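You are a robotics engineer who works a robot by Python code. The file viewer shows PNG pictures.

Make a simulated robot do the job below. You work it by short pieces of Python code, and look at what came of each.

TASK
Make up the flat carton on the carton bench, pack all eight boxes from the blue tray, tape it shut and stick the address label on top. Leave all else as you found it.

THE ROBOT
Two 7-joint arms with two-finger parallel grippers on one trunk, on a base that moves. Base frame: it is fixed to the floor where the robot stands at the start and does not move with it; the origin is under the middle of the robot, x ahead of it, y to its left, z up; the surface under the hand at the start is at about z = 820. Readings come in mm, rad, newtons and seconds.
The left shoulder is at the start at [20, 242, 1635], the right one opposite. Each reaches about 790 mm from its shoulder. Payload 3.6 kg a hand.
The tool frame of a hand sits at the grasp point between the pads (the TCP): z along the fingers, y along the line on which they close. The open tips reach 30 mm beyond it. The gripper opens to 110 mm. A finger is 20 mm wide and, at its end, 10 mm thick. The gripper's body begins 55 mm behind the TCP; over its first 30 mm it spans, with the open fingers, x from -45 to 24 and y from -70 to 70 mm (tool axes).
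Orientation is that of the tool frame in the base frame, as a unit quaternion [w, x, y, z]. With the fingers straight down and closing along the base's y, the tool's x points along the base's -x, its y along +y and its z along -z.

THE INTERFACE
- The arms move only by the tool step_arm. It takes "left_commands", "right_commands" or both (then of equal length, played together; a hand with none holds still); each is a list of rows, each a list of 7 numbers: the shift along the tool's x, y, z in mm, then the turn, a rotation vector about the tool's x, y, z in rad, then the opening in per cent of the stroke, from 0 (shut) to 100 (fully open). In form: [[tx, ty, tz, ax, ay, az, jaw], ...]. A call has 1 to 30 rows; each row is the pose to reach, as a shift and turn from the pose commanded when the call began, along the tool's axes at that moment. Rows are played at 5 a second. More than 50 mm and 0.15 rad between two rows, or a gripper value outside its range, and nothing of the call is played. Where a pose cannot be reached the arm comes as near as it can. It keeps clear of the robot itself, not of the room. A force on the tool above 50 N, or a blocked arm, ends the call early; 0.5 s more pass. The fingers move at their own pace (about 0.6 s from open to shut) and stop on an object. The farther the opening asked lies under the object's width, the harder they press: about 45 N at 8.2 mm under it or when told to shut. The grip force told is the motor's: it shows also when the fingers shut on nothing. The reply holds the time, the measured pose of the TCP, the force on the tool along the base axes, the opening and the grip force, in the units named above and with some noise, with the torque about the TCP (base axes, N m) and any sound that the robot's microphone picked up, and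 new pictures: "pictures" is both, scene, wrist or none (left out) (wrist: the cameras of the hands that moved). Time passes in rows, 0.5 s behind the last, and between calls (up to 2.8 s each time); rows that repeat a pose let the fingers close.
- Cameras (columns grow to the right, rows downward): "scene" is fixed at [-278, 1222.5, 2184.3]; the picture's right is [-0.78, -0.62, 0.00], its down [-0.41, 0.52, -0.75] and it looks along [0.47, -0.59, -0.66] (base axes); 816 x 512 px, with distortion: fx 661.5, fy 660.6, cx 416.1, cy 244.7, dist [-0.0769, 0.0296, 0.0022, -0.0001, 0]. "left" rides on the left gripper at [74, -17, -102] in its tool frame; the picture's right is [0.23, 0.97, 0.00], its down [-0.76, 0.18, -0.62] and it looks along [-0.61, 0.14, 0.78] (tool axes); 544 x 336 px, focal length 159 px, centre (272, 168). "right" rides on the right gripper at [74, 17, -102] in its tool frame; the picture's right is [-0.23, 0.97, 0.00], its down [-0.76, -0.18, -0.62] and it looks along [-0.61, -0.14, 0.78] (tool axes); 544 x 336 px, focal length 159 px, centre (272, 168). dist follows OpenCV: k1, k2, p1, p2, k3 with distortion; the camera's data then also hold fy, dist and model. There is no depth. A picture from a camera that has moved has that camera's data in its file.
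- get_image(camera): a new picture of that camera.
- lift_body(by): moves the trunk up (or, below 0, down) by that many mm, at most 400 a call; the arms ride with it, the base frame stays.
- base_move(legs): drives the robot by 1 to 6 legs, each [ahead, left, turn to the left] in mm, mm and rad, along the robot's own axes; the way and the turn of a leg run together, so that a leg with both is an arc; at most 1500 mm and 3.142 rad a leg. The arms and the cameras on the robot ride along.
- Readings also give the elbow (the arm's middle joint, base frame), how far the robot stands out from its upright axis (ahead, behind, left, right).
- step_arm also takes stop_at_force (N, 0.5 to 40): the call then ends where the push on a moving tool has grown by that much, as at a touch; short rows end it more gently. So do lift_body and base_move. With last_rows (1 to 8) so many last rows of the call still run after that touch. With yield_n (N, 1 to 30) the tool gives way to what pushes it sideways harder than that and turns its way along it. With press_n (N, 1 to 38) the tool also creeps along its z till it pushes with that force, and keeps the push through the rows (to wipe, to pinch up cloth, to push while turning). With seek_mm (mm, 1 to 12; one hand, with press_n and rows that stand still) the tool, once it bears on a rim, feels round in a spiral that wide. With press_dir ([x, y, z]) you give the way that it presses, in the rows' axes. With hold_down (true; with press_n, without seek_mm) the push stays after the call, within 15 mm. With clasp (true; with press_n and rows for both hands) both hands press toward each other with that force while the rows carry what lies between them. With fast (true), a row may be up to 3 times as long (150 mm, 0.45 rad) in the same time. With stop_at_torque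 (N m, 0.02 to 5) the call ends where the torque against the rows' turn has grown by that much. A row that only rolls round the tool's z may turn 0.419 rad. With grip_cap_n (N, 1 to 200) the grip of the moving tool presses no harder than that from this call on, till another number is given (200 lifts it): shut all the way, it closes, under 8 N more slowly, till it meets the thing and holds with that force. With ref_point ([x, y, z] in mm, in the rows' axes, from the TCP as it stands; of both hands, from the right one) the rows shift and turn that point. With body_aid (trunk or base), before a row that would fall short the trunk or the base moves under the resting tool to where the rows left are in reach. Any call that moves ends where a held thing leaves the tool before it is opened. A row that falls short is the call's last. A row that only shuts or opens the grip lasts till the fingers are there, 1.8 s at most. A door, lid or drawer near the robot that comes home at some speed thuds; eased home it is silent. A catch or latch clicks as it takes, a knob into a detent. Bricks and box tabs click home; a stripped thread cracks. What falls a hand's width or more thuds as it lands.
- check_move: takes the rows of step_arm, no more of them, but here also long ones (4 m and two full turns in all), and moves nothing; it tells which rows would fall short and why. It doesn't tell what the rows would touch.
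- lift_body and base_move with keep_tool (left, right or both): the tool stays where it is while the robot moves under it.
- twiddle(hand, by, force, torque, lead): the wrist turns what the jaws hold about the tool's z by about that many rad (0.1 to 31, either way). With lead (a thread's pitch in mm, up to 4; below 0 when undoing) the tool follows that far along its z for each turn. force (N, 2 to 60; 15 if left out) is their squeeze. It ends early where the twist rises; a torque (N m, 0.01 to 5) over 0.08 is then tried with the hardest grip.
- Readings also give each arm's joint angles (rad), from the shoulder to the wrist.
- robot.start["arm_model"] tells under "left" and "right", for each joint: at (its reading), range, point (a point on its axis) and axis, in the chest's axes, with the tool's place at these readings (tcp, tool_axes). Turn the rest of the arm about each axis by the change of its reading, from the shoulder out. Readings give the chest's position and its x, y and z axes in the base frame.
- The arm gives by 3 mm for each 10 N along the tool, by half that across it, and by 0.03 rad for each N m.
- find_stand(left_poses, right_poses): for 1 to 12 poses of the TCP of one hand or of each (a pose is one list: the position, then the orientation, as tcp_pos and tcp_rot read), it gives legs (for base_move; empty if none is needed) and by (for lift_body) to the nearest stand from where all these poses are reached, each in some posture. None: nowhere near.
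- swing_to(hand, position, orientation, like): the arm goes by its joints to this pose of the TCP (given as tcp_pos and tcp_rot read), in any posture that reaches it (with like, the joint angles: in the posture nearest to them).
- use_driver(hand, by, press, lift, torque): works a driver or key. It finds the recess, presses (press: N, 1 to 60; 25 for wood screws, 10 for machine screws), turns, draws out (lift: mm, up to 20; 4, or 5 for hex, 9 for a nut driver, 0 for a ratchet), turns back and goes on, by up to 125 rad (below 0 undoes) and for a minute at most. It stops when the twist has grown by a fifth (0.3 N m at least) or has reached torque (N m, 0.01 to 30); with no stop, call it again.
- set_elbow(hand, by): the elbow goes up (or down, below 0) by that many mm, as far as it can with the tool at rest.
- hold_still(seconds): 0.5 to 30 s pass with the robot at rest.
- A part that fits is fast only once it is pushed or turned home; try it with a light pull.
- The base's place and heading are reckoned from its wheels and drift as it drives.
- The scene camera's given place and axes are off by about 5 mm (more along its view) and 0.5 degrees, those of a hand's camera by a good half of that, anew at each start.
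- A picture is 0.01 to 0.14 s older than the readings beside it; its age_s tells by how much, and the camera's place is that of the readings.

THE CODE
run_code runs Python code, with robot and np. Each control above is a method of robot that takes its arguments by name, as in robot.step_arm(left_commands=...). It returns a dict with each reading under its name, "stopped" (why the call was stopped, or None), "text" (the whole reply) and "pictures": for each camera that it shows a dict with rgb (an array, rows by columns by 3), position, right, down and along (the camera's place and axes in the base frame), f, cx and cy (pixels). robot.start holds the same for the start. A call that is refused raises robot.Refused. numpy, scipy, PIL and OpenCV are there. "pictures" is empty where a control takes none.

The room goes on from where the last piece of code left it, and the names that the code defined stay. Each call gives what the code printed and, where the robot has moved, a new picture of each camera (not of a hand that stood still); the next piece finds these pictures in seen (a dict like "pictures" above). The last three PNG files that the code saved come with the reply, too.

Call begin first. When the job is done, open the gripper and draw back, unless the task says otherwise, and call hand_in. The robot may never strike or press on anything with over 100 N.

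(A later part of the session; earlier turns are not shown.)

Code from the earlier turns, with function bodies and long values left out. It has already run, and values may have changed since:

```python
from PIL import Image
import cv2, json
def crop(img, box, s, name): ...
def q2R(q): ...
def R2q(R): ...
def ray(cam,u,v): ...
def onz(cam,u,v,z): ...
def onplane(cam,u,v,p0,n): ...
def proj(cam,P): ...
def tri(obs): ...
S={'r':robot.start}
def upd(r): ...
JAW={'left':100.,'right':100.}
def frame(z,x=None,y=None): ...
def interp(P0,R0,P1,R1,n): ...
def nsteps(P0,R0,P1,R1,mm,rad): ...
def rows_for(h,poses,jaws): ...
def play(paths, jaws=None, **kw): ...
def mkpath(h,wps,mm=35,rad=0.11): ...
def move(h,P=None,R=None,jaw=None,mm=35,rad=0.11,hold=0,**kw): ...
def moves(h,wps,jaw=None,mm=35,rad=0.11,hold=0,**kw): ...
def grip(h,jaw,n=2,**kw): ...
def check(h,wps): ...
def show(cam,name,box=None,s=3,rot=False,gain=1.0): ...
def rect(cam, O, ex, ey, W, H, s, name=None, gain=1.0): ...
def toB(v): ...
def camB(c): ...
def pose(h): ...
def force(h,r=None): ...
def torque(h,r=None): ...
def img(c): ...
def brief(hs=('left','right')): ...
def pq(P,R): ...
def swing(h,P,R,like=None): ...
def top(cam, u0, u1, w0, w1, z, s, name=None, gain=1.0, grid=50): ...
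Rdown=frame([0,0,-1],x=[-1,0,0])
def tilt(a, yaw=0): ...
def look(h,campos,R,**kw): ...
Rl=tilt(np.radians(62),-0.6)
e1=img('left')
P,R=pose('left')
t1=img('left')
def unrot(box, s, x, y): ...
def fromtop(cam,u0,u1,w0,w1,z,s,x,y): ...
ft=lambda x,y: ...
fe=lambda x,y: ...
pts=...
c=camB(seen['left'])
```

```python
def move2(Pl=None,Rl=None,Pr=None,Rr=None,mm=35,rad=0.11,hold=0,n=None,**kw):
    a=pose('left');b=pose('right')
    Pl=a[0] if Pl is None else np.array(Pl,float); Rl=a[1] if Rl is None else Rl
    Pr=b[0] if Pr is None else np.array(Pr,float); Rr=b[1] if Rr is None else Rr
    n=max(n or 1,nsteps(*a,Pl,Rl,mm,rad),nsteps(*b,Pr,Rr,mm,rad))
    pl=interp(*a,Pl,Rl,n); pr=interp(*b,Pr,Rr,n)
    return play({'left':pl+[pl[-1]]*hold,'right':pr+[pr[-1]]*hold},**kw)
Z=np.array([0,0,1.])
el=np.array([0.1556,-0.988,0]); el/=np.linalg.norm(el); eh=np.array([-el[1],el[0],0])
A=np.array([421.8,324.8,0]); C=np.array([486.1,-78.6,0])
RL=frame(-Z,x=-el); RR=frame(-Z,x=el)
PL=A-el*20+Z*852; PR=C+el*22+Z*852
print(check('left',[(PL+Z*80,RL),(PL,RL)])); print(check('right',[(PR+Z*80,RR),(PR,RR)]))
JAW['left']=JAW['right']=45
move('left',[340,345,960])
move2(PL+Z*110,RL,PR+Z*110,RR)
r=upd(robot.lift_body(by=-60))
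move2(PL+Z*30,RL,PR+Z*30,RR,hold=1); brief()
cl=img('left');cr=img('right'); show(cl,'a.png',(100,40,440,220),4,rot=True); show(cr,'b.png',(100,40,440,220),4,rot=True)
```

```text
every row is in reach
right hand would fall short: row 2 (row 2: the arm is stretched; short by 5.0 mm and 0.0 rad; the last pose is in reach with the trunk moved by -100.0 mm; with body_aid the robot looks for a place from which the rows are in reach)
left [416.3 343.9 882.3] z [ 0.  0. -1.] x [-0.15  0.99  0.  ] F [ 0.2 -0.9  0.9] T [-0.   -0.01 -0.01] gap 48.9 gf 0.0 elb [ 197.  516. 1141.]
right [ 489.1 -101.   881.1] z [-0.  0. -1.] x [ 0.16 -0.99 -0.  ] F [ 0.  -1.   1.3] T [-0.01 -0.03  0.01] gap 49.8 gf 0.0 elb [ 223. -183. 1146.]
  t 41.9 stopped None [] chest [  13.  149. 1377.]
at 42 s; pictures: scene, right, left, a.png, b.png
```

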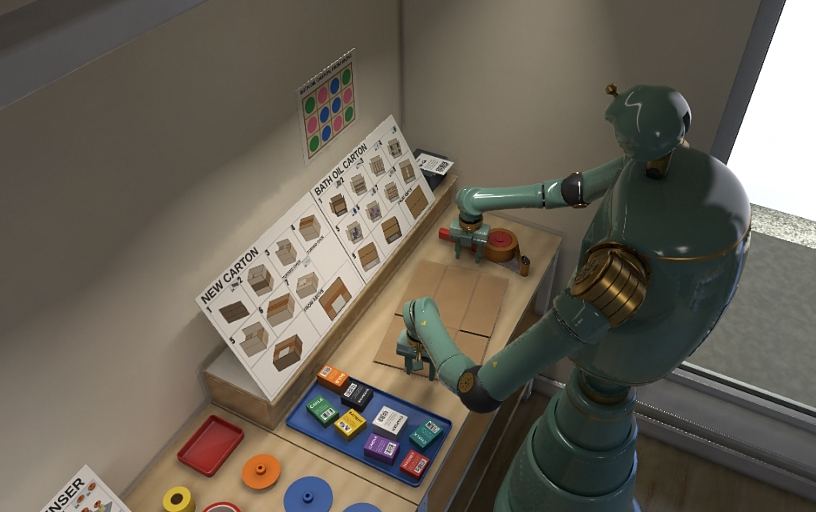

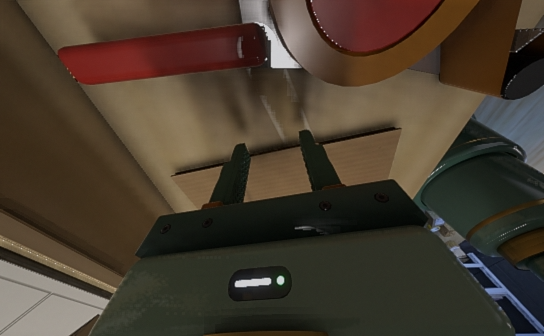

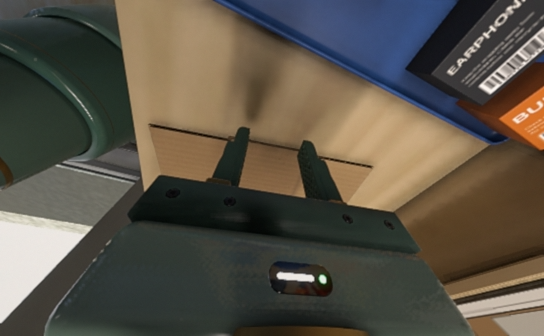

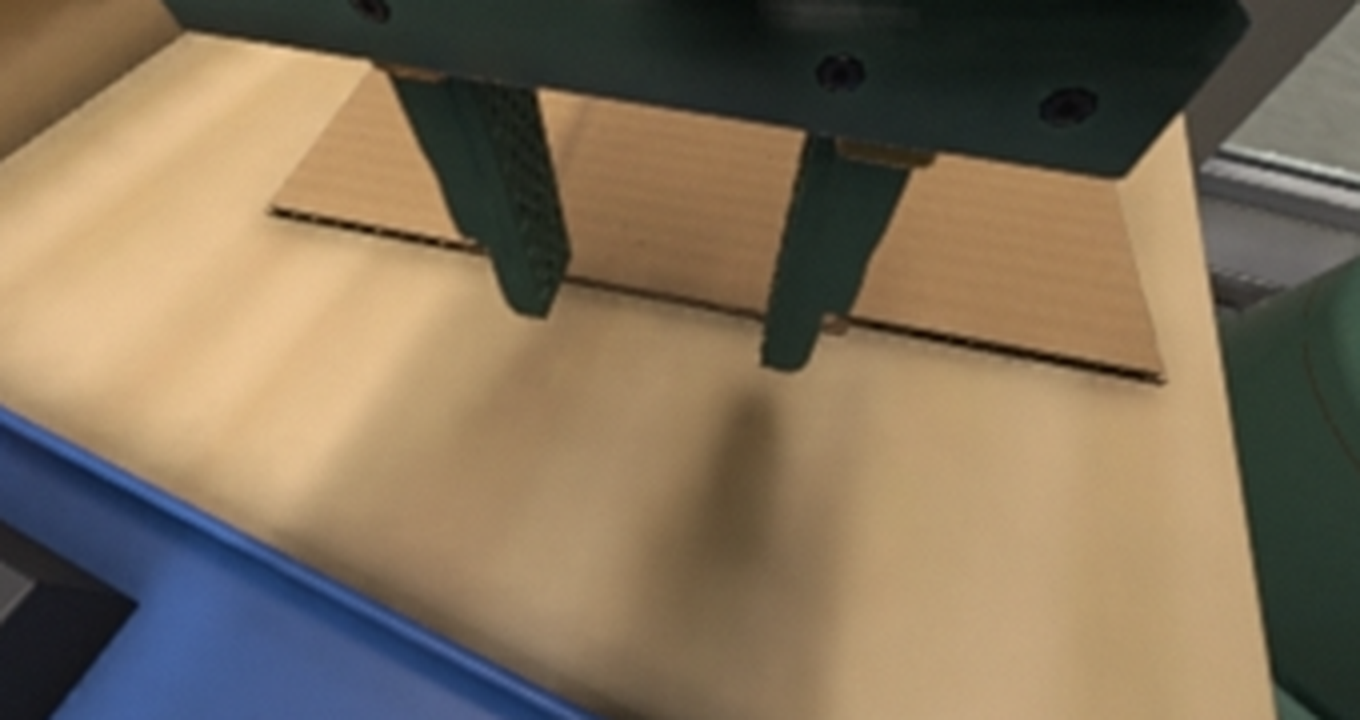

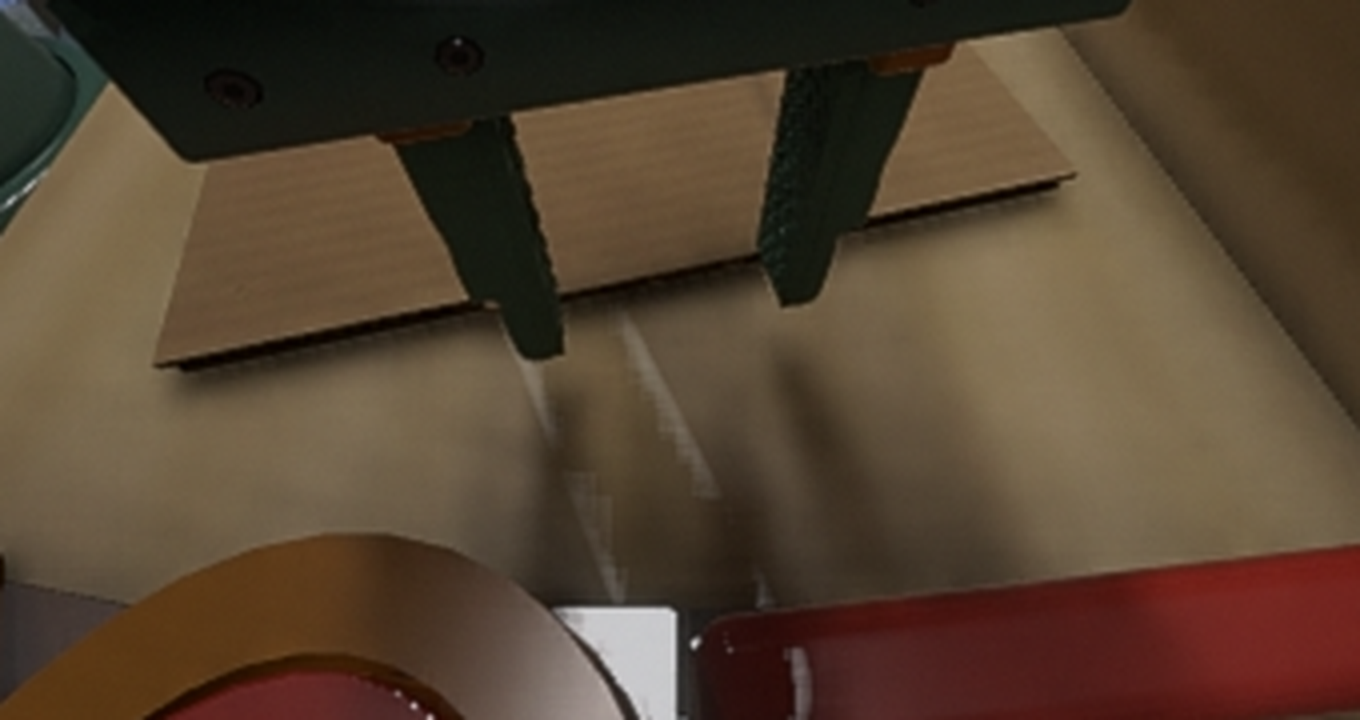

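```python
def relpath(d,jaws=None,**kw):
    # d: {hand:[(shift(bench), rotvec(bench) or None),...]} cumulative, relative to commanded pose
    a={}
    for h,l in d.items():
        R0=pose(h)[1]
        js=jaws[h] if jaws and h in jaws else [JAW[h]]*len(l)
        a[h+'_commands']=[[*map(float,R0.T@np.array(s,float)),*map(float,R0.T@np.array(rv if rv is not None else [0,0,0],float)),float(j)] for (s,rv),j in zip(l,js)]
        JAW[h]=js[-1]
    r=upd(robot.step_arm(**a,**kw))
    if r['stopped']: print('STOPPED:',r['stopped'][:90])
    return r
def rel(h,s,n=None,rv=None,hold=0,mm=25,**kw):
    s=np.array(s,float); rv=np.zeros(3) if rv is None else np.array(rv,float)
    n=n or max(1,int(np.ceil(np.linalg.norm(s)/mm)),int(np.ceil(np.linalg.norm(rv)/0.1)))
    l=[(s*k/n,rv*k/n) for k in range(1,n+1)]; l+=[l[-1]]*hold
    return relpath({h:l},**kw)
def rel2(sl,sr,n=None,rvl=None,rvr=None,hold=0,mm=25,**kw):
    sl=np.array(sl,float);sr=np.array(sr,float)
    rvl=np.zeros(3) if rvl is None else np.array(rvl,float); rvr=np.zeros(3) if rvr is None else np.array(rvr,float)
    n=n or max(1,int(np.ceil(max(np.linalg.norm(sl),np.linalg.norm(sr))/mm)),int(np.ceil(max(np.linalg.norm(rvl),np.linalg.norm(rvr))/0.1)))
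    a=[(sl*k/n,rvl*k/n) for k in range(1,n+1)]; b=[(sr*k/n,rvr*k/n) for k in range(1,n+1)]
    return relpath({'left':a+[a[-1]]*hold,'right':b+[b[-1]]*hold},**kw)
def brief(hs=('left','right')):
    r=S['r']
    if isinstance(hs,str): hs=(hs,)
    for h in hs:
        P,R=pose(h)
        print(h,P.round(1),'z',R[:,2].round(2),'x',R[:,0].round(2),'F',force(h).round(1),'T',torque(h).round(2),'gap',r[h+'_finger_gap'],'gf',r[h+'_gripper_force'],'elb',toB(r[h+'_elbow']).round(0))
    extra=[l for l in r['text'].split('\n') if not l.startswith(('left_','right_','time_s','trunk travel','robot x','stands out','chest ','left joints allow','right joints allow','stopped in row'))]
    if extra: print('   ',extra)
for h in ('left','right'):
    rel(h,[0,0,-22],hold=1); rel(h,[0,0,-14],n=7,stop_at_force=2.5); brief(h)
    rel(h,[0,0,1.8],hold=2); brief(h)
rel2(el*8,-el*6,n=4,hold=2); brief()
rel2(el*0,-el*15,n=15,stop_at_force=6); brief()
```

```text
STOPPED: stopped in row 7 (left hand): the force on the tool changed by as much as was asked; the c
left [417.8 345.1 849.3] z [ 0.  0. -1.] x [-0.15  0.99  0.  ] F [0.2 0.2 1.8] T [ 0.02 -0.02  0.02] gap 48.9 gf 0.0 elb [ 197.  503. 1133.]
left [418.5 345.3 851.4] z [ 0.  0. -1.] x [-0.15  0.99  0.  ] F [ 0.  -0.3 -0.9] T [0.03 0.   0.02] gap 48.9 gf 0.0 elb [ 199.  507. 1134.]
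STOPPED: stopped in row 7 (right hand): the force on the tool changed by as much as was asked; the 
right [489.9 -99.8 850.1] z [-0. -0. -1.] x [ 0.16 -0.99  0.  ] F [-1.1 -1.1  1. ] T [0.03 0.   0.  ] gap 49.8 gf 0.0 elb [ 228. -171. 1145.]
right [488.3 -98.1 852.7] z [-0.  0. -1.] x [ 0.16 -0.99 -0.  ] F [-0.  -0.7  1.1] T [ 0.02 -0.01 -0.01] gap 49.8 gf 0.1 elb [ 228. -173. 1143.]
left [418.3 336.1 851.4] z [ 0.  0. -1.] x [-0.15  0.99  0.  ] F [-0.8 -0.3  0.2] T [ 0.   -0.03 -0.02] gap 48.9 gf 0.0 elb [ 198.  498. 1134.]
right [487.7 -94.7 852.5] z [-0.  0. -1.] x [ 0.16 -0.99 -0.  ] F [ 0.4 -0.4  0.1] T [ 0.04 -0.01  0.  ] gap 49.8 gf 0.1 elb [ 227. -170. 1142.]
STOPPED: stopped in row 13 (right hand): the force on the tool changed by as much as was asked; the
left [419.8 337.3 851.2] z [ 0.    0.01 -1.  ] x [-0.16  0.99  0.01] F [-0.5  1.7  0.6] T [ 0.03  0.05 -0.02] gap 48.9 gf 0.0 elb [ 195.  499. 1135.]
right [487.7 -86.4 850.1] z [-0.  0. -1.] x [ 0.16 -0.99 -0.  ] F [ 0.2 -0.7 -0.1] T [-0.05 -0.    0.03] gap 50.0 gf 0.0 elb [ 228. -166. 1142.]
at 53 s; pictures: scene, right, left
```

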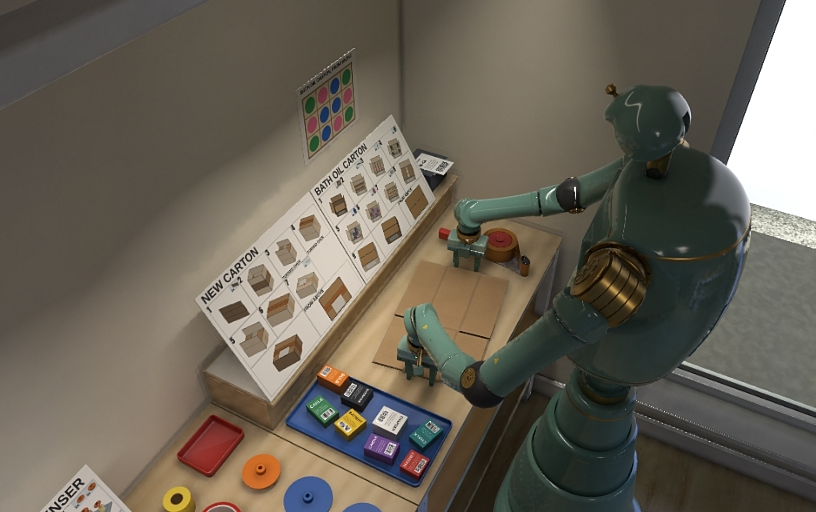

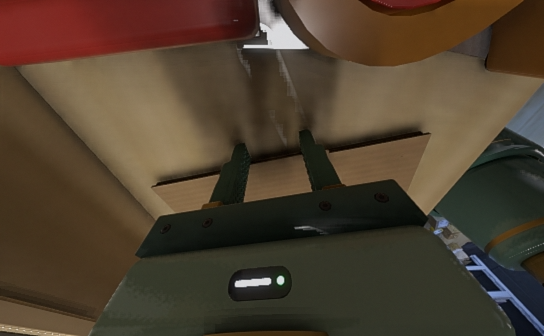

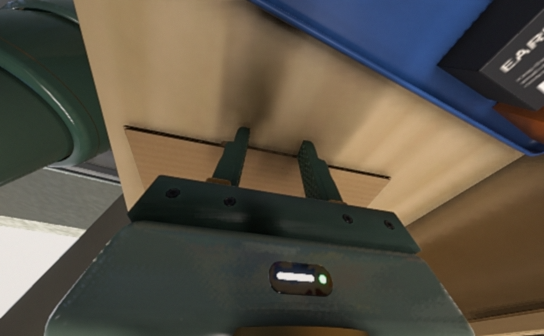

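```python
rel2([0,0,0],-el*2.5,n=2,hold=3); brief()
rel2([0,0,0],-el*2+Z*12,n=4,hold=3); brief()
rel2([0,0,0],-el*2+Z*12,n=4,hold=3); brief()
def sshow(name='a.png',box=(300,160,600,460),s=4):
    c=img('scene'); show(c,name,box,s); return c
cs=sshow()
```

```text
left [418.8 338.1 851.7] z [ 0.    0.01 -1.  ] x [-0.16  0.99  0.01] F [-0.8  2.2  0.7] T [ 0.08 -0.02  0.  ] gap 48.9 gf 0.5 elb [ 199.  499. 1136.]
right [486.  -85.1 850.5] z [-0.   -0.01 -1.  ] x [ 0.16 -0.99  0.01] F [ 0.  -3.2 -1.2] T [-0.04 -0.03 -0.04] gap 50.0 gf 0.5 elb [ 228. -166. 1142.]
left [418.8 338.4 851.7] z [ 0.    0.01 -1.  ] x [-0.16  0.99  0.01] F [-1.4  3.2  0.2] T [0.09 0.   0.  ] gap 48.9 gf 0.1 elb [ 199.  499. 1136.]
right [485.7 -83.6 863.3] z [-0.   -0.01 -1.  ] x [ 0.16 -0.99  0.01] F [ 0.4 -3.6  0.7] T [-0.11  0.01 -0.01] gap 50.0 gf 0.3 elb [ 226. -167. 1141.]
left [419.1 340.3 850. ] z [-0.    0.02 -1.  ] x [-0.16  0.99  0.02] F [-1.   5.4  0.6] T [0.1  0.01 0.03] gap 48.9 gf 0.0 elb [ 199.  499. 1136.]
right [486.5 -83.  875.6] z [-0.   -0.01 -1.  ] x [ 0.16 -0.99  0.01] F [ 0.4 -5.9 -0.2] T [-0.13 -0.02  0.06] gap 50.0 gf 0.4 elb [ 226. -176. 1144.]
at 57 s; pictures: scene, right, a.png
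```

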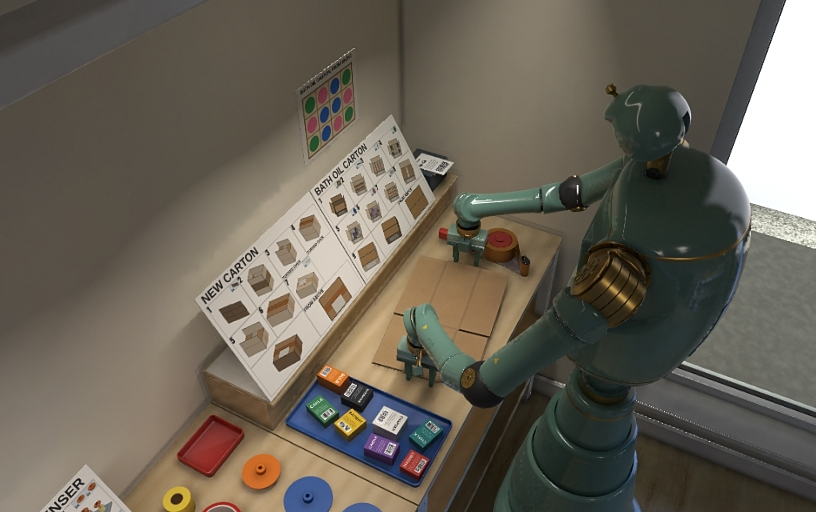

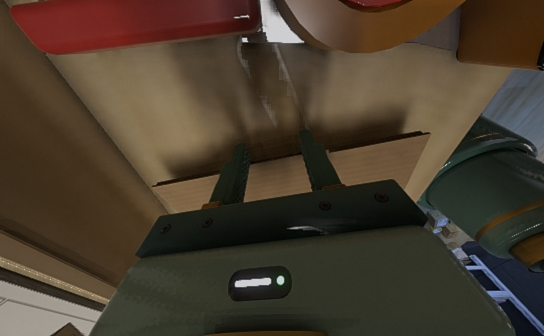

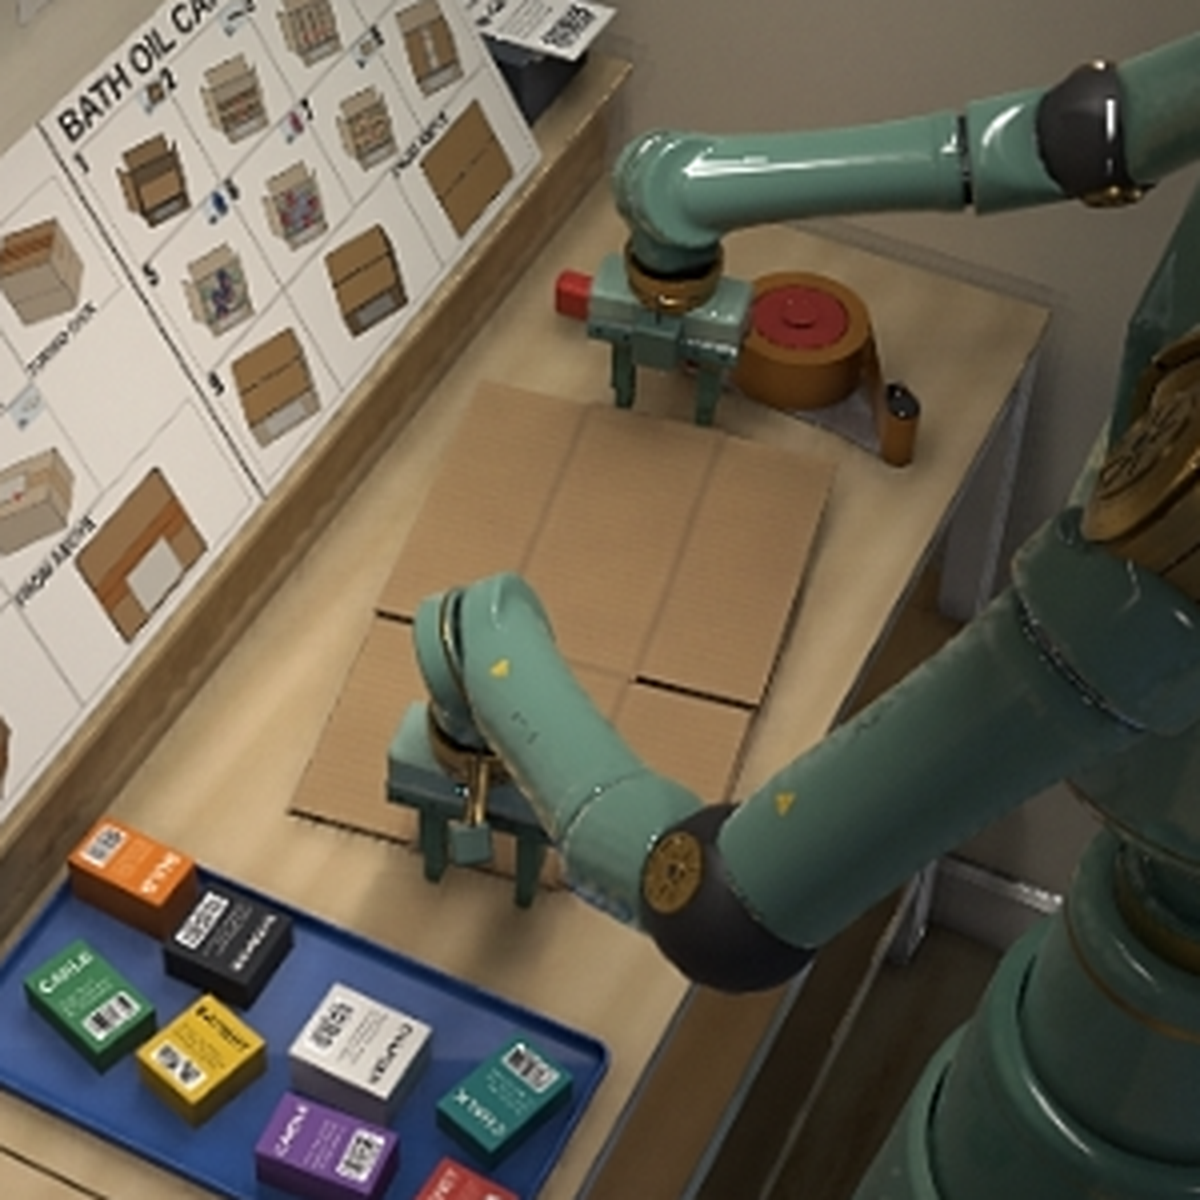

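```python
def dist():
    a=pose('left');b=pose('right')
    pa=a[0]+a[1]@[-10,0,26]; pb=b[0]+b[1]@[-10,0,23]
    return np.linalg.norm(pa-pb), (pb-pa)
rel2([0,0,0],-el*4+Z*30,n=6,hold=3); brief(); print(dist())
for i in range(5):
    rel2(el*1.5,-el*1.5+Z*3,n=2,hold=3); f=force('right'); print(f,force('left'),dist())
    if abs(f[1])>22 or dist()[0]<402: break
cs=sshow()
```

```text
left [419.1 340.8 849.9] z [ 0.    0.01 -1.  ] x [-0.16  0.99  0.01] F [-0.4  4.9  0.2] T [ 0.15 -0.02  0.03] gap 48.9 gf 0.2 elb [ 199.  499. 1136.]
right [486.6 -79.4 905.9] z [-0.   -0.01 -1.  ] x [ 0.16 -0.99  0.01] F [ 1.  -6.1 -0.5] T [-0.14 -0.01  0.06] gap 50.0 gf 0.3 elb [ 223. -183. 1146.]
(np.float64(410.4232307156506), array([  64.272, -401.036,   59.048]))
[ 1.001 -7.619  1.1  ] [-3.293  7.34   0.3  ] (np.float64(410.6886113957378), array([  64.168, -401.005,   61.174]))
[ 1.014 -7.011  1.2  ] [-0.048  8.355 -0.1  ] (np.float64(405.89484772191645), array([  65.867, -395.331,   64.232]))
[ 0.98  -5.579  0.1  ] [-0.855  6.777 -0.1  ] (np.float64(402.9233126097205), array([  62.81 , -392.431,   66.332]))
[ 0.255 -5.646  1.1  ] [-0.401  6.488  0.4  ] (np.float64(402.82917001185234), array([  63.014, -391.35 ,   71.732]))
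[ 1.718 -8.671  1.9  ] [-1.508  9.242  0.9  ] (np.float64(400.1674004384775), array([  61.312, -388.214,   75.263]))
at 65 s; pictures: scene, right, left, a.png
```

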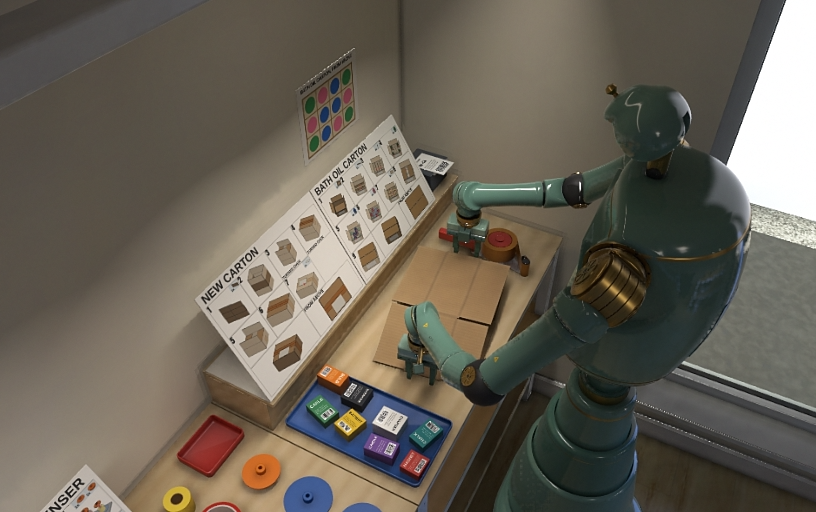

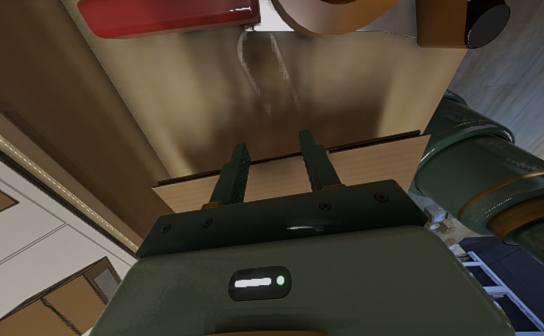

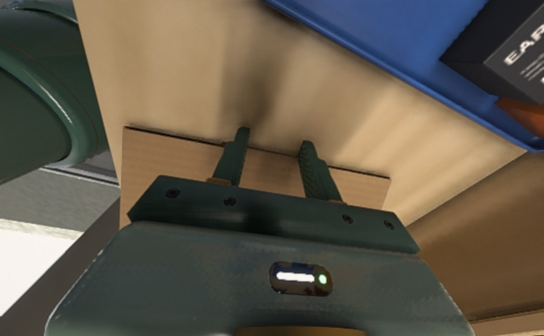

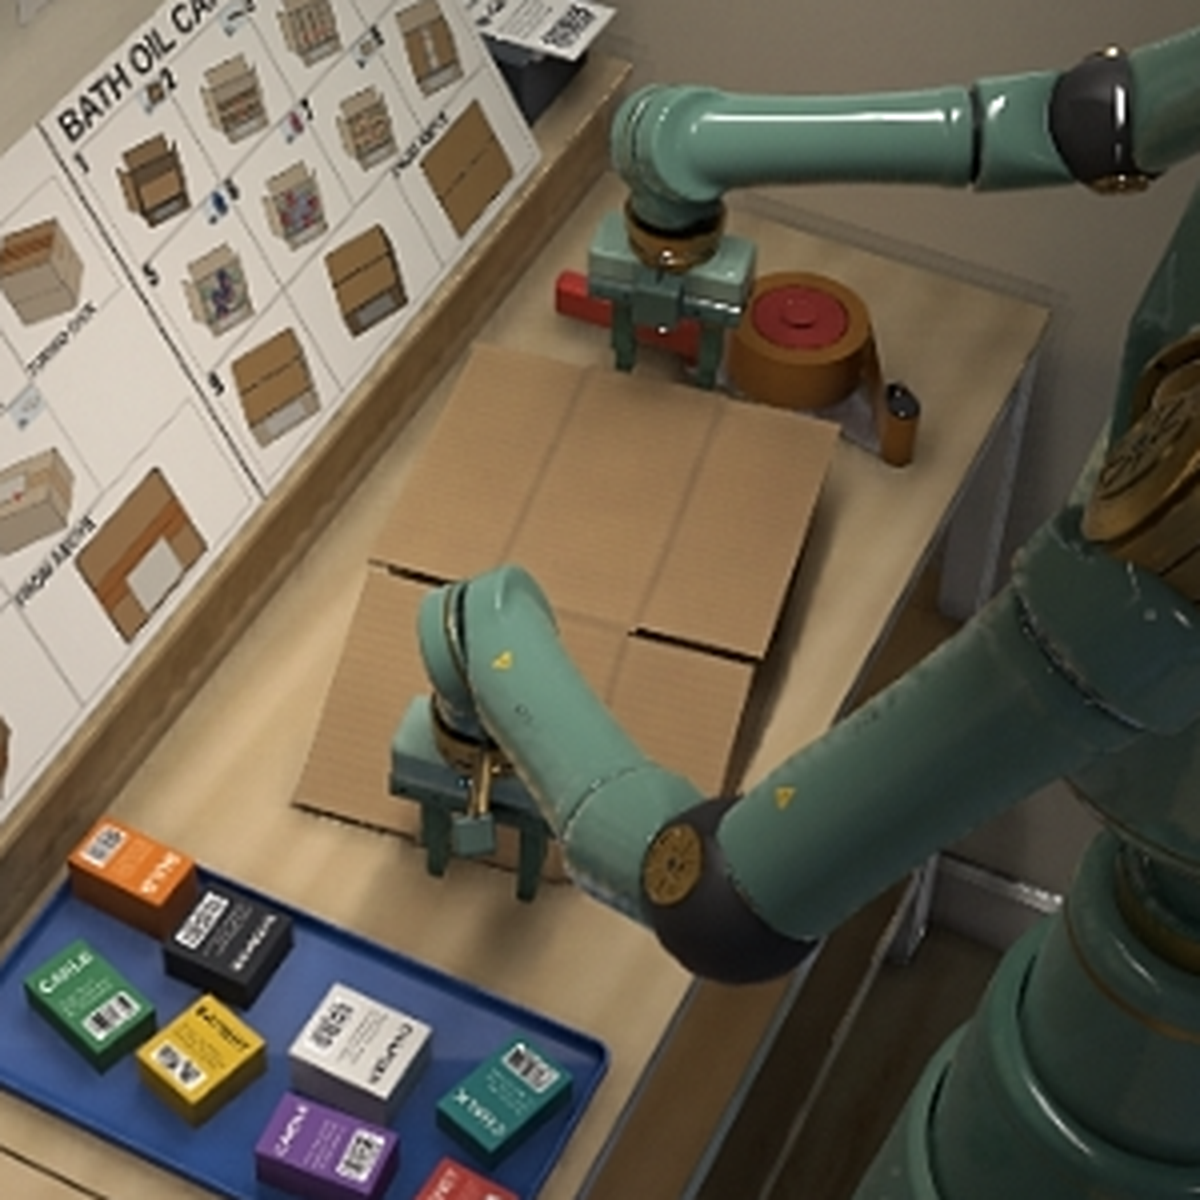

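```python
Wc=168.;Lc=240.
def st(th,al,be,sh):
    th,al,be=np.radians([th,al,be])
    pl=el*(sh-(30*np.sin(al)+10*np.cos(al)))+Z*(30*np.cos(al)+10*np.sin(al))
    # right: contact at tool (-10,0,22)
    zt=-Z*np.cos(be)+el*np.sin(be); xt=el*np.cos(be)+Z*np.sin(be)
    pr=el*(sh+Lc+Wc*np.cos(th)+4*np.sin(th))+Z*(Wc*np.sin(th))-(22*zt-10*xt)
    return pl,-eh*al,pr,-eh*be
def arc(s0,s1,n,hold=3):
    s0=np.array(s0,float);s1=np.array(s1,float); a=st(*s0); Ls=[];Rs=[]
    for k in range(1,n+1):
        b=st(*(s0+(s1-s0)*k/n)); Ls.append((b[0]-a[0],b[1]-a[1])); Rs.append((b[2]-a[2],b[3]-a[3]))
    return relpath({'left':Ls+[Ls[-1]]*hold,'right':Rs+[Rs[-1]]*hold})
arc([26,0,0,0],[45,0,3,15],10); brief(); print(dist())
arc([45,0,3,15],[65,12,8,40],12); brief(); print(dist())
cs=sshow()
```

```text
left [422.1 319.7 851.5] z [-0.    0.02 -1.  ] x [-0.16  0.99  0.02] F [-1.2  8.  -2. ] T [0.2  0.05 0.03] gap 48.9 gf 0.1 elb [ 205.  482. 1133.]
right [482.5 -52.4 969. ] z [ 0.   -0.06 -1.  ] x [ 0.16 -0.99  0.06] F [ 0.6 -6.5  4.3] T [-0.11  0.01  0.04] gap 50.0 gf 0.2 elb [ 228. -188. 1155.]
(np.float64(378.3954487632248), array([  57.359, -354.201,  120.144]))
left [425.7 296.5 852.2] z [ 0.03 -0.2  -0.98] x [-0.16  0.97 -0.2 ] F [-0.1  1.5 -2.3] T [0.08 0.04 0.01] gap 48.9 gf 0.2 elb [ 193.  492. 1128.]
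right [ 479.2  -27.8 1001.2] z [ 0.02 -0.14 -0.99] x [ 0.16 -0.98  0.14] F [-0.1 -1.8  0.1] T [-0.03  0.03  0.01] gap 50.0 gf 0.0 elb [ 244. -172. 1161.]
(np.float64(340.839124258731), array([  49.956, -302.81 ,  148.263]))
at 70 s; pictures: scene, right, left, a.png
```

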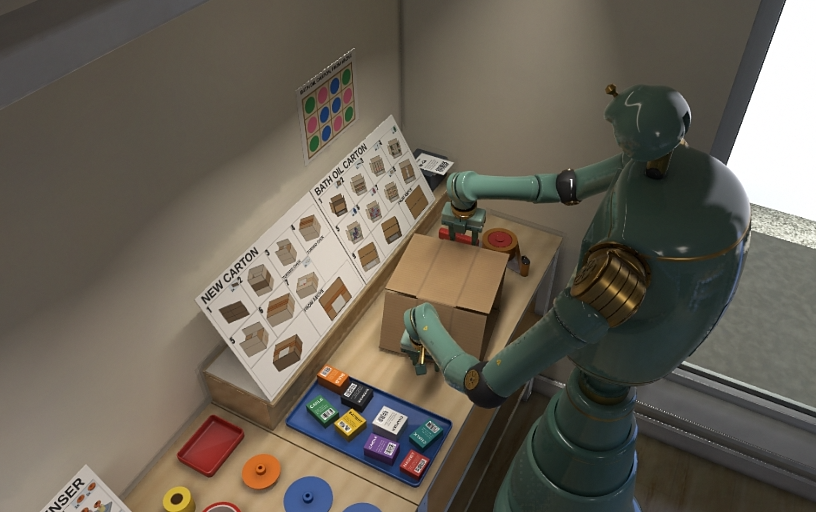

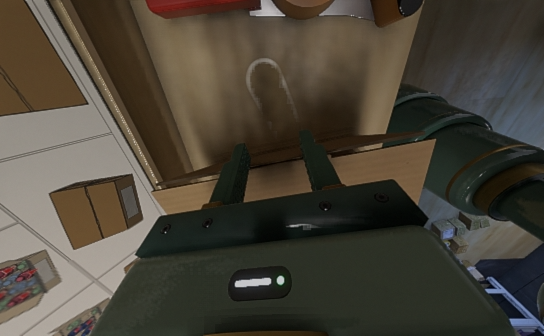

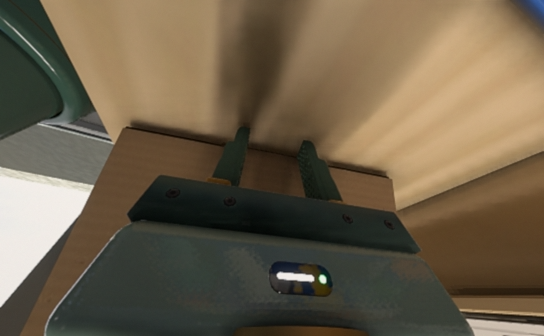

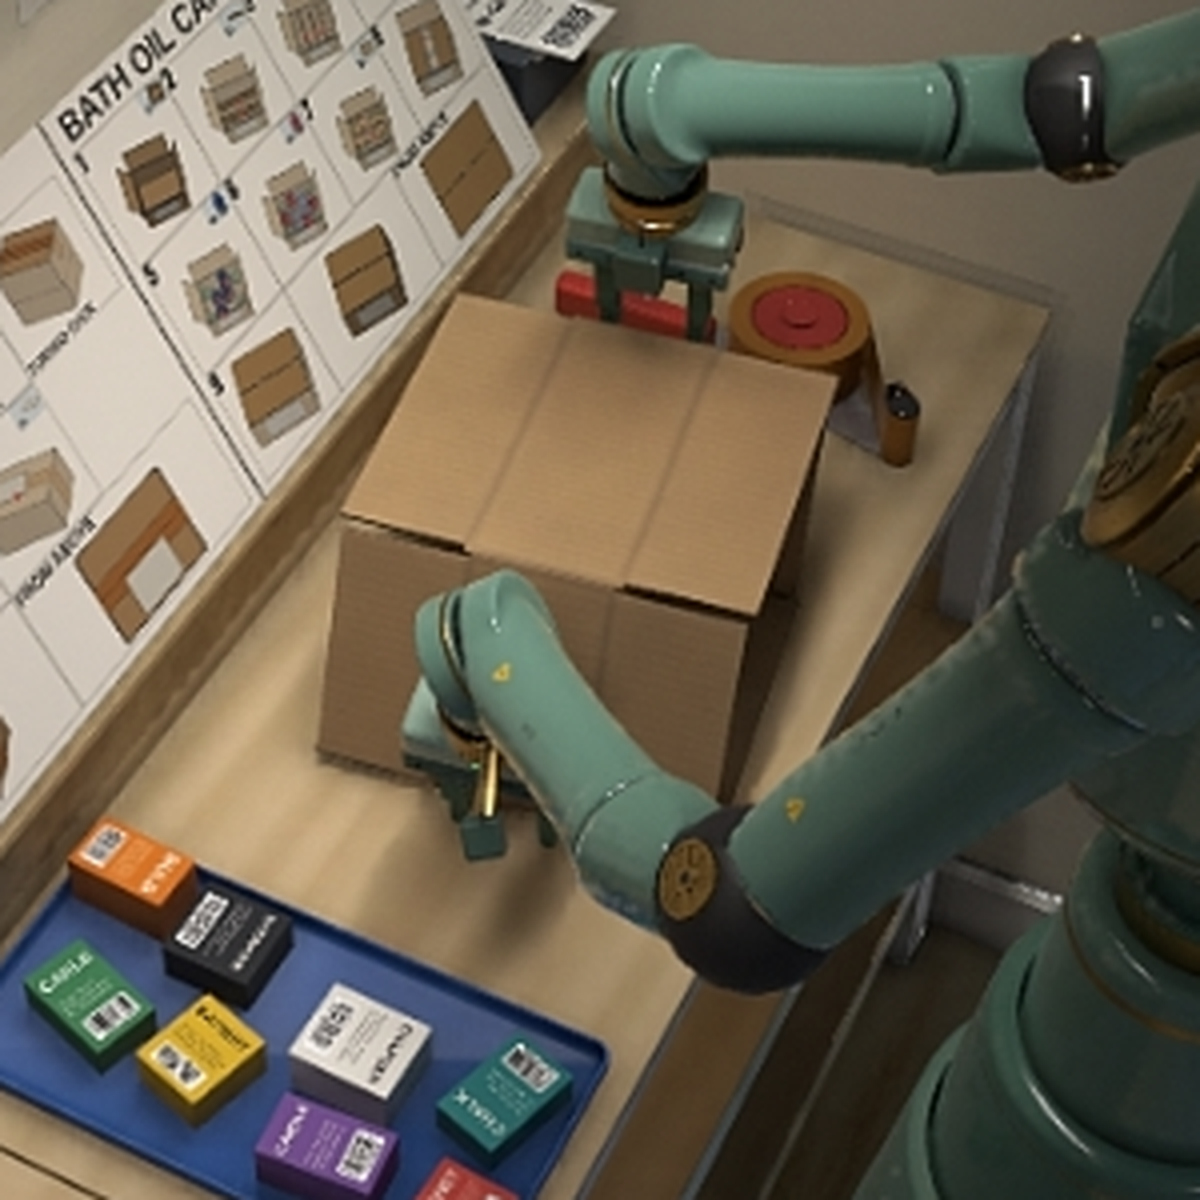

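```python
rel('right',-el*3-Z*4,n=2)
arc([65,12,8,40],[90,32,14,85],14); brief(); print(dist())
cs=sshow('a.png')
arc([90,32,14,85],[103,42,18,105],10); brief(); print(dist())
cs=sshow('b.png')
```

```text
left [429.3 262.6 853.6] z [ 0.09 -0.52 -0.85] x [-0.13  0.84 -0.53] F [0.3 1.6 0.1] T [ 0.07  0.02 -0.02] gap 48.9 gf 0.0 elb [ 176.  489. 1117.]
right [ 473.     1.3 1012.8] z [ 0.04 -0.24 -0.97] x [ 0.15 -0.96  0.24] F [ 0.6 -1.7  1. ] T [0.   0.02 0.01] gap 49.6 gf 0.0 elb [ 253. -149. 1162.]
(np.float64(282.5703535512374), array([  39.445, -235.352,  151.325]))
left [434.5 243.2 850.8] z [ 0.1  -0.66 -0.75] x [-0.12  0.74 -0.66] F [-0.7  1.2 -0.1] T [0.01 0.01 0.02] gap 48.9 gf 0.1 elb [ 172.  476. 1109.]
right [ 471.8   21.6 1010.3] z [ 0.04 -0.31 -0.95] x [ 0.15 -0.94  0.31] F [-0.1 -1.1 -0.9] T [-0.05  0.01  0.01] gap 49.6 gf 0.1 elb [ 257. -127. 1164.]
(np.float64(246.45331646790092), array([  32.961, -194.788,  147.345]))
at 78 s; pictures: scene, right, left, a.png, b.png
```

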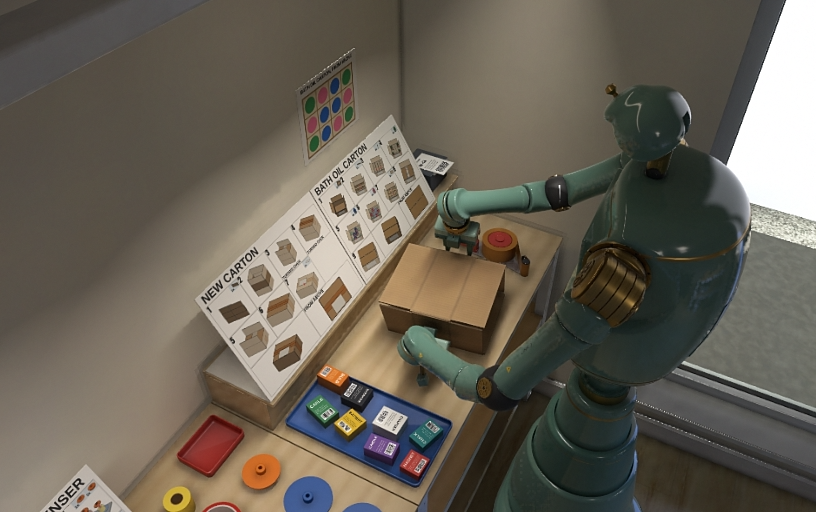

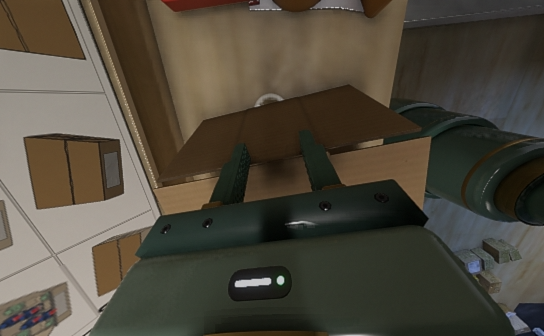

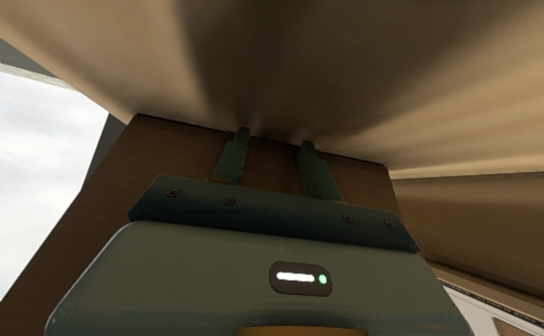

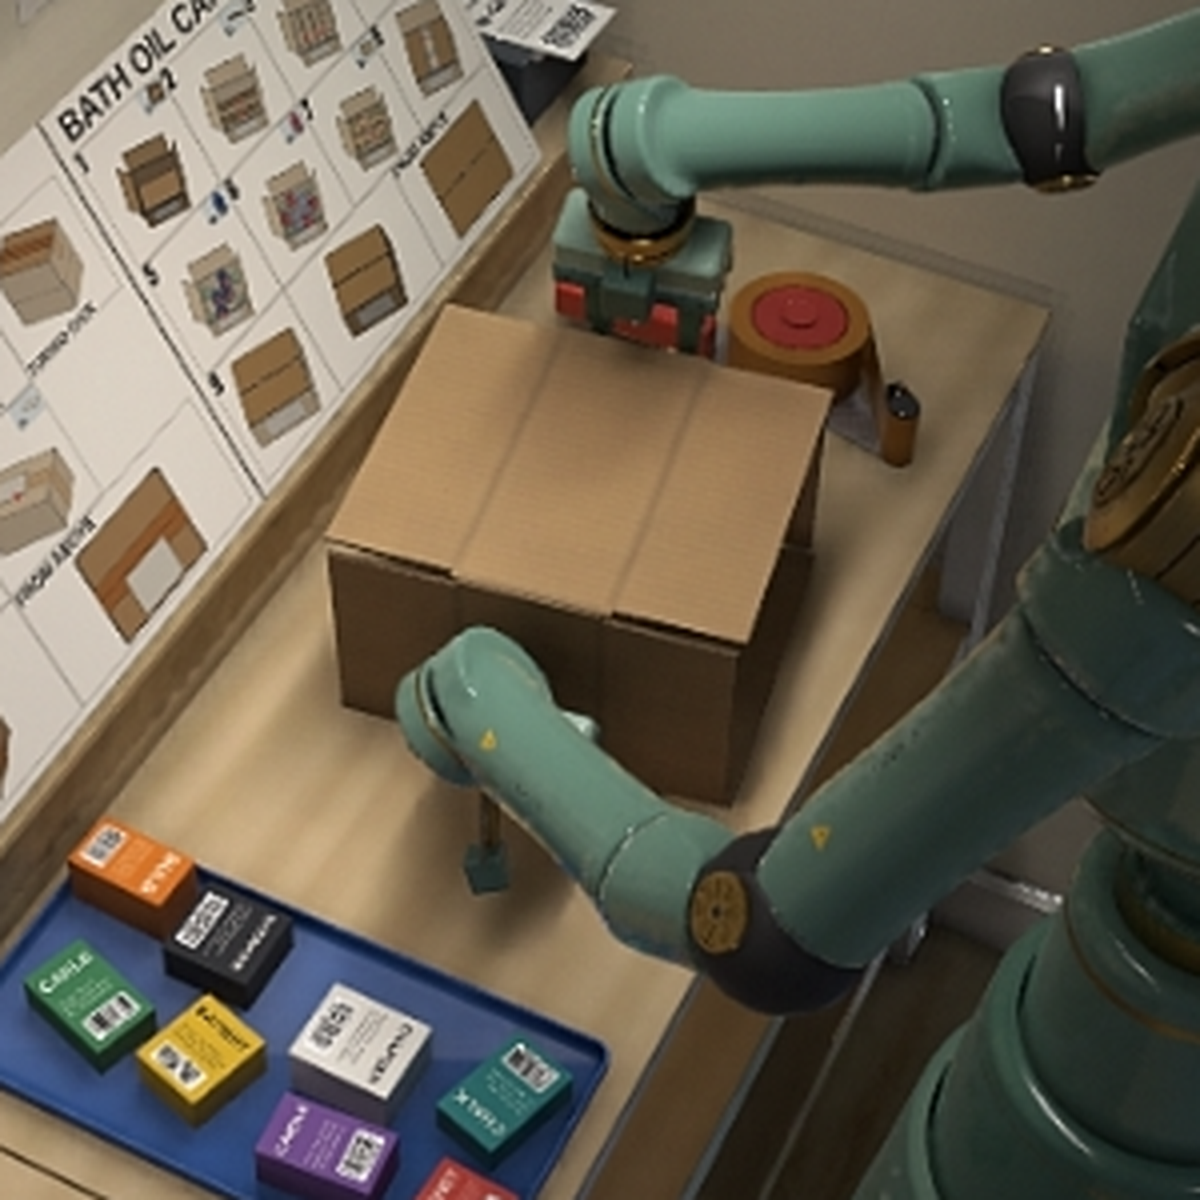

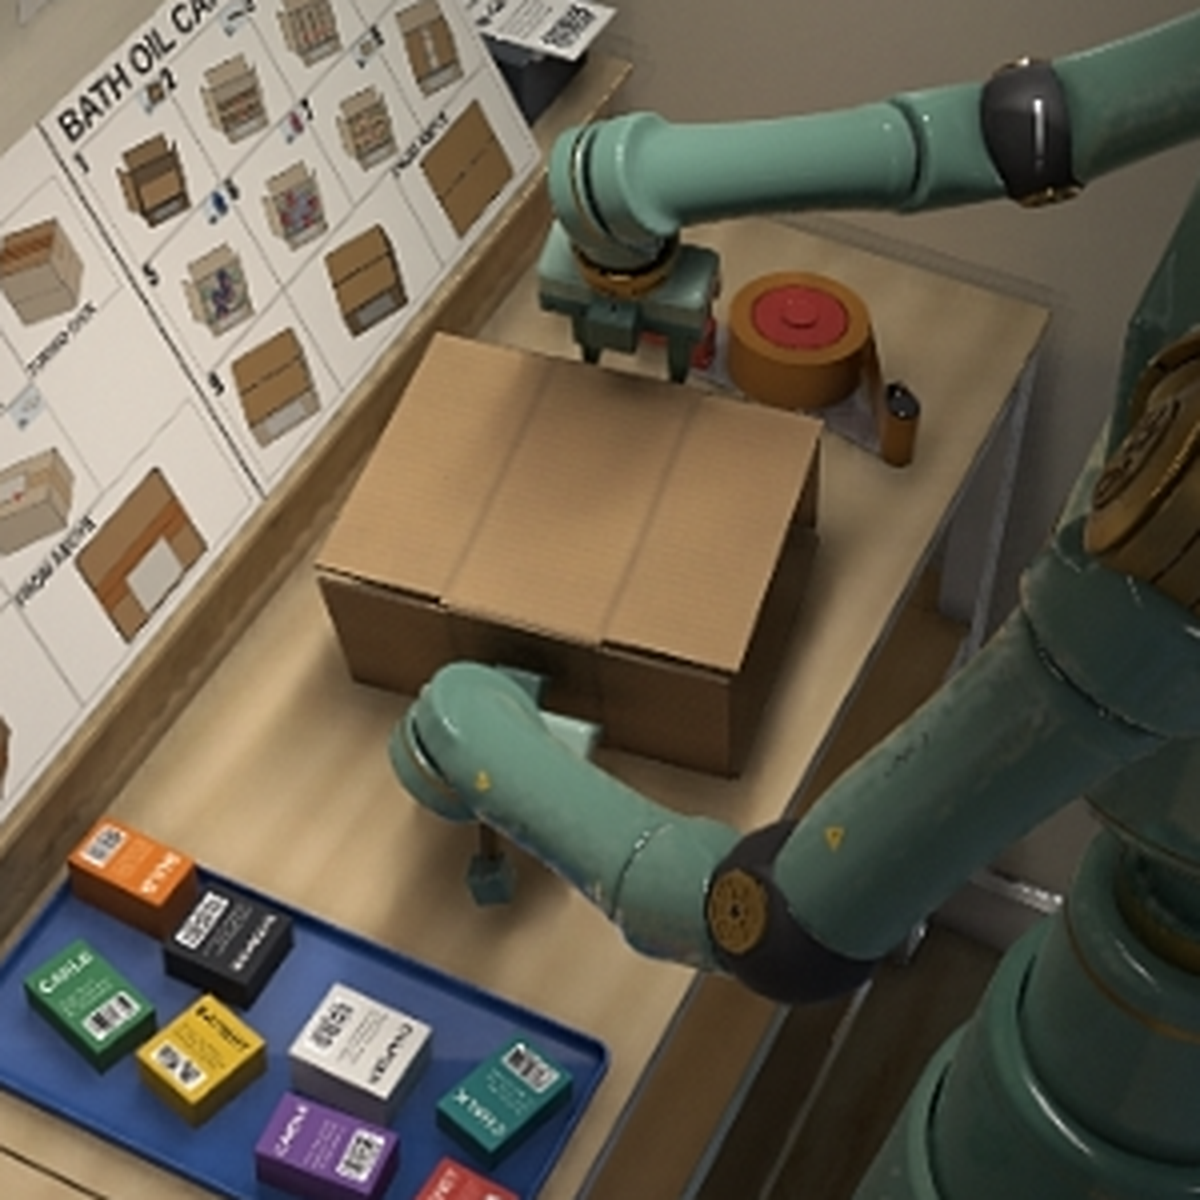

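```python
def draw(cam,segs,name,box=None,s=4,rot=False,gain=1.0,col=(0,255,255)):
    a=cam['rgb']
    if gain!=1.0: a=np.clip(255*(a/255.)**(1/gain),0,255).astype(np.uint8)
    box=box or (0,0,a.shape[1],a.shape[0])
    im=np.array(Image.fromarray(a).crop(box).resize((int((box[2]-box[0])*s),int((box[3]-box[1])*s)),Image.LANCZOS))
    for P,Q in segs:
        pts=np.linspace(np.array(P,float),np.array(Q,float),12)
        ok=((pts-cam['position'])@cam['along'])>5
        q=(proj(cam,pts[ok])+0.5-np.array(box[:2]))*s
        if len(q)>1: cv2.polylines(im,[np.clip(q,-1e4,1e4).astype(np.int32)],False,col,1,cv2.LINE_AA)
    im=Image.fromarray(im)
    if rot: im=im.rotate(180)
    im.save(name)
upd(robot.hold_still(seconds=2)); brief()
rel('right',el*30+Z*2,n=8,hold=3); brief('right'); cs=sshow('a.png'); c1=img('right')
rel('right',el*30+Z*0,n=8,hold=3); brief('right'); cs=sshow('b.png')
```

```text
left [434.4 243.2 850.7] z [ 0.1  -0.66 -0.75] x [-0.12  0.74 -0.66] F [-0.2  0.4 -0.5] T [0.02 0.03 0.03] gap 48.9 gf 0.0 elb [ 172.  476. 1109.]
right [ 471.8   21.6 1010.3] z [ 0.04 -0.31 -0.95] x [ 0.15 -0.94  0.31] F [-0.1 -0.2  0. ] T [-0.03 -0.   -0.03] gap 49.6 gf 0.2 elb [ 257. -127. 1164.]
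right [ 474.5  -10.  1010.9] z [ 0.04 -0.31 -0.95] x [ 0.15 -0.94  0.31] F [-0.5 -0.3 -0.2] T [-0.    0.03 -0.02] gap 49.6 gf 0.1 elb [ 251. -150. 1167.]
right [ 480.   -37.5 1010.9] z [ 0.04 -0.3  -0.95] x [ 0.15 -0.94  0.31] F [-0.5  0.3  0.1] T [-0.05 -0.   -0.02] gap 49.6 gf 0.0 elb [ 251. -163. 1165.]
at 84 s; pictures: scene, right, a.png, b.png
```

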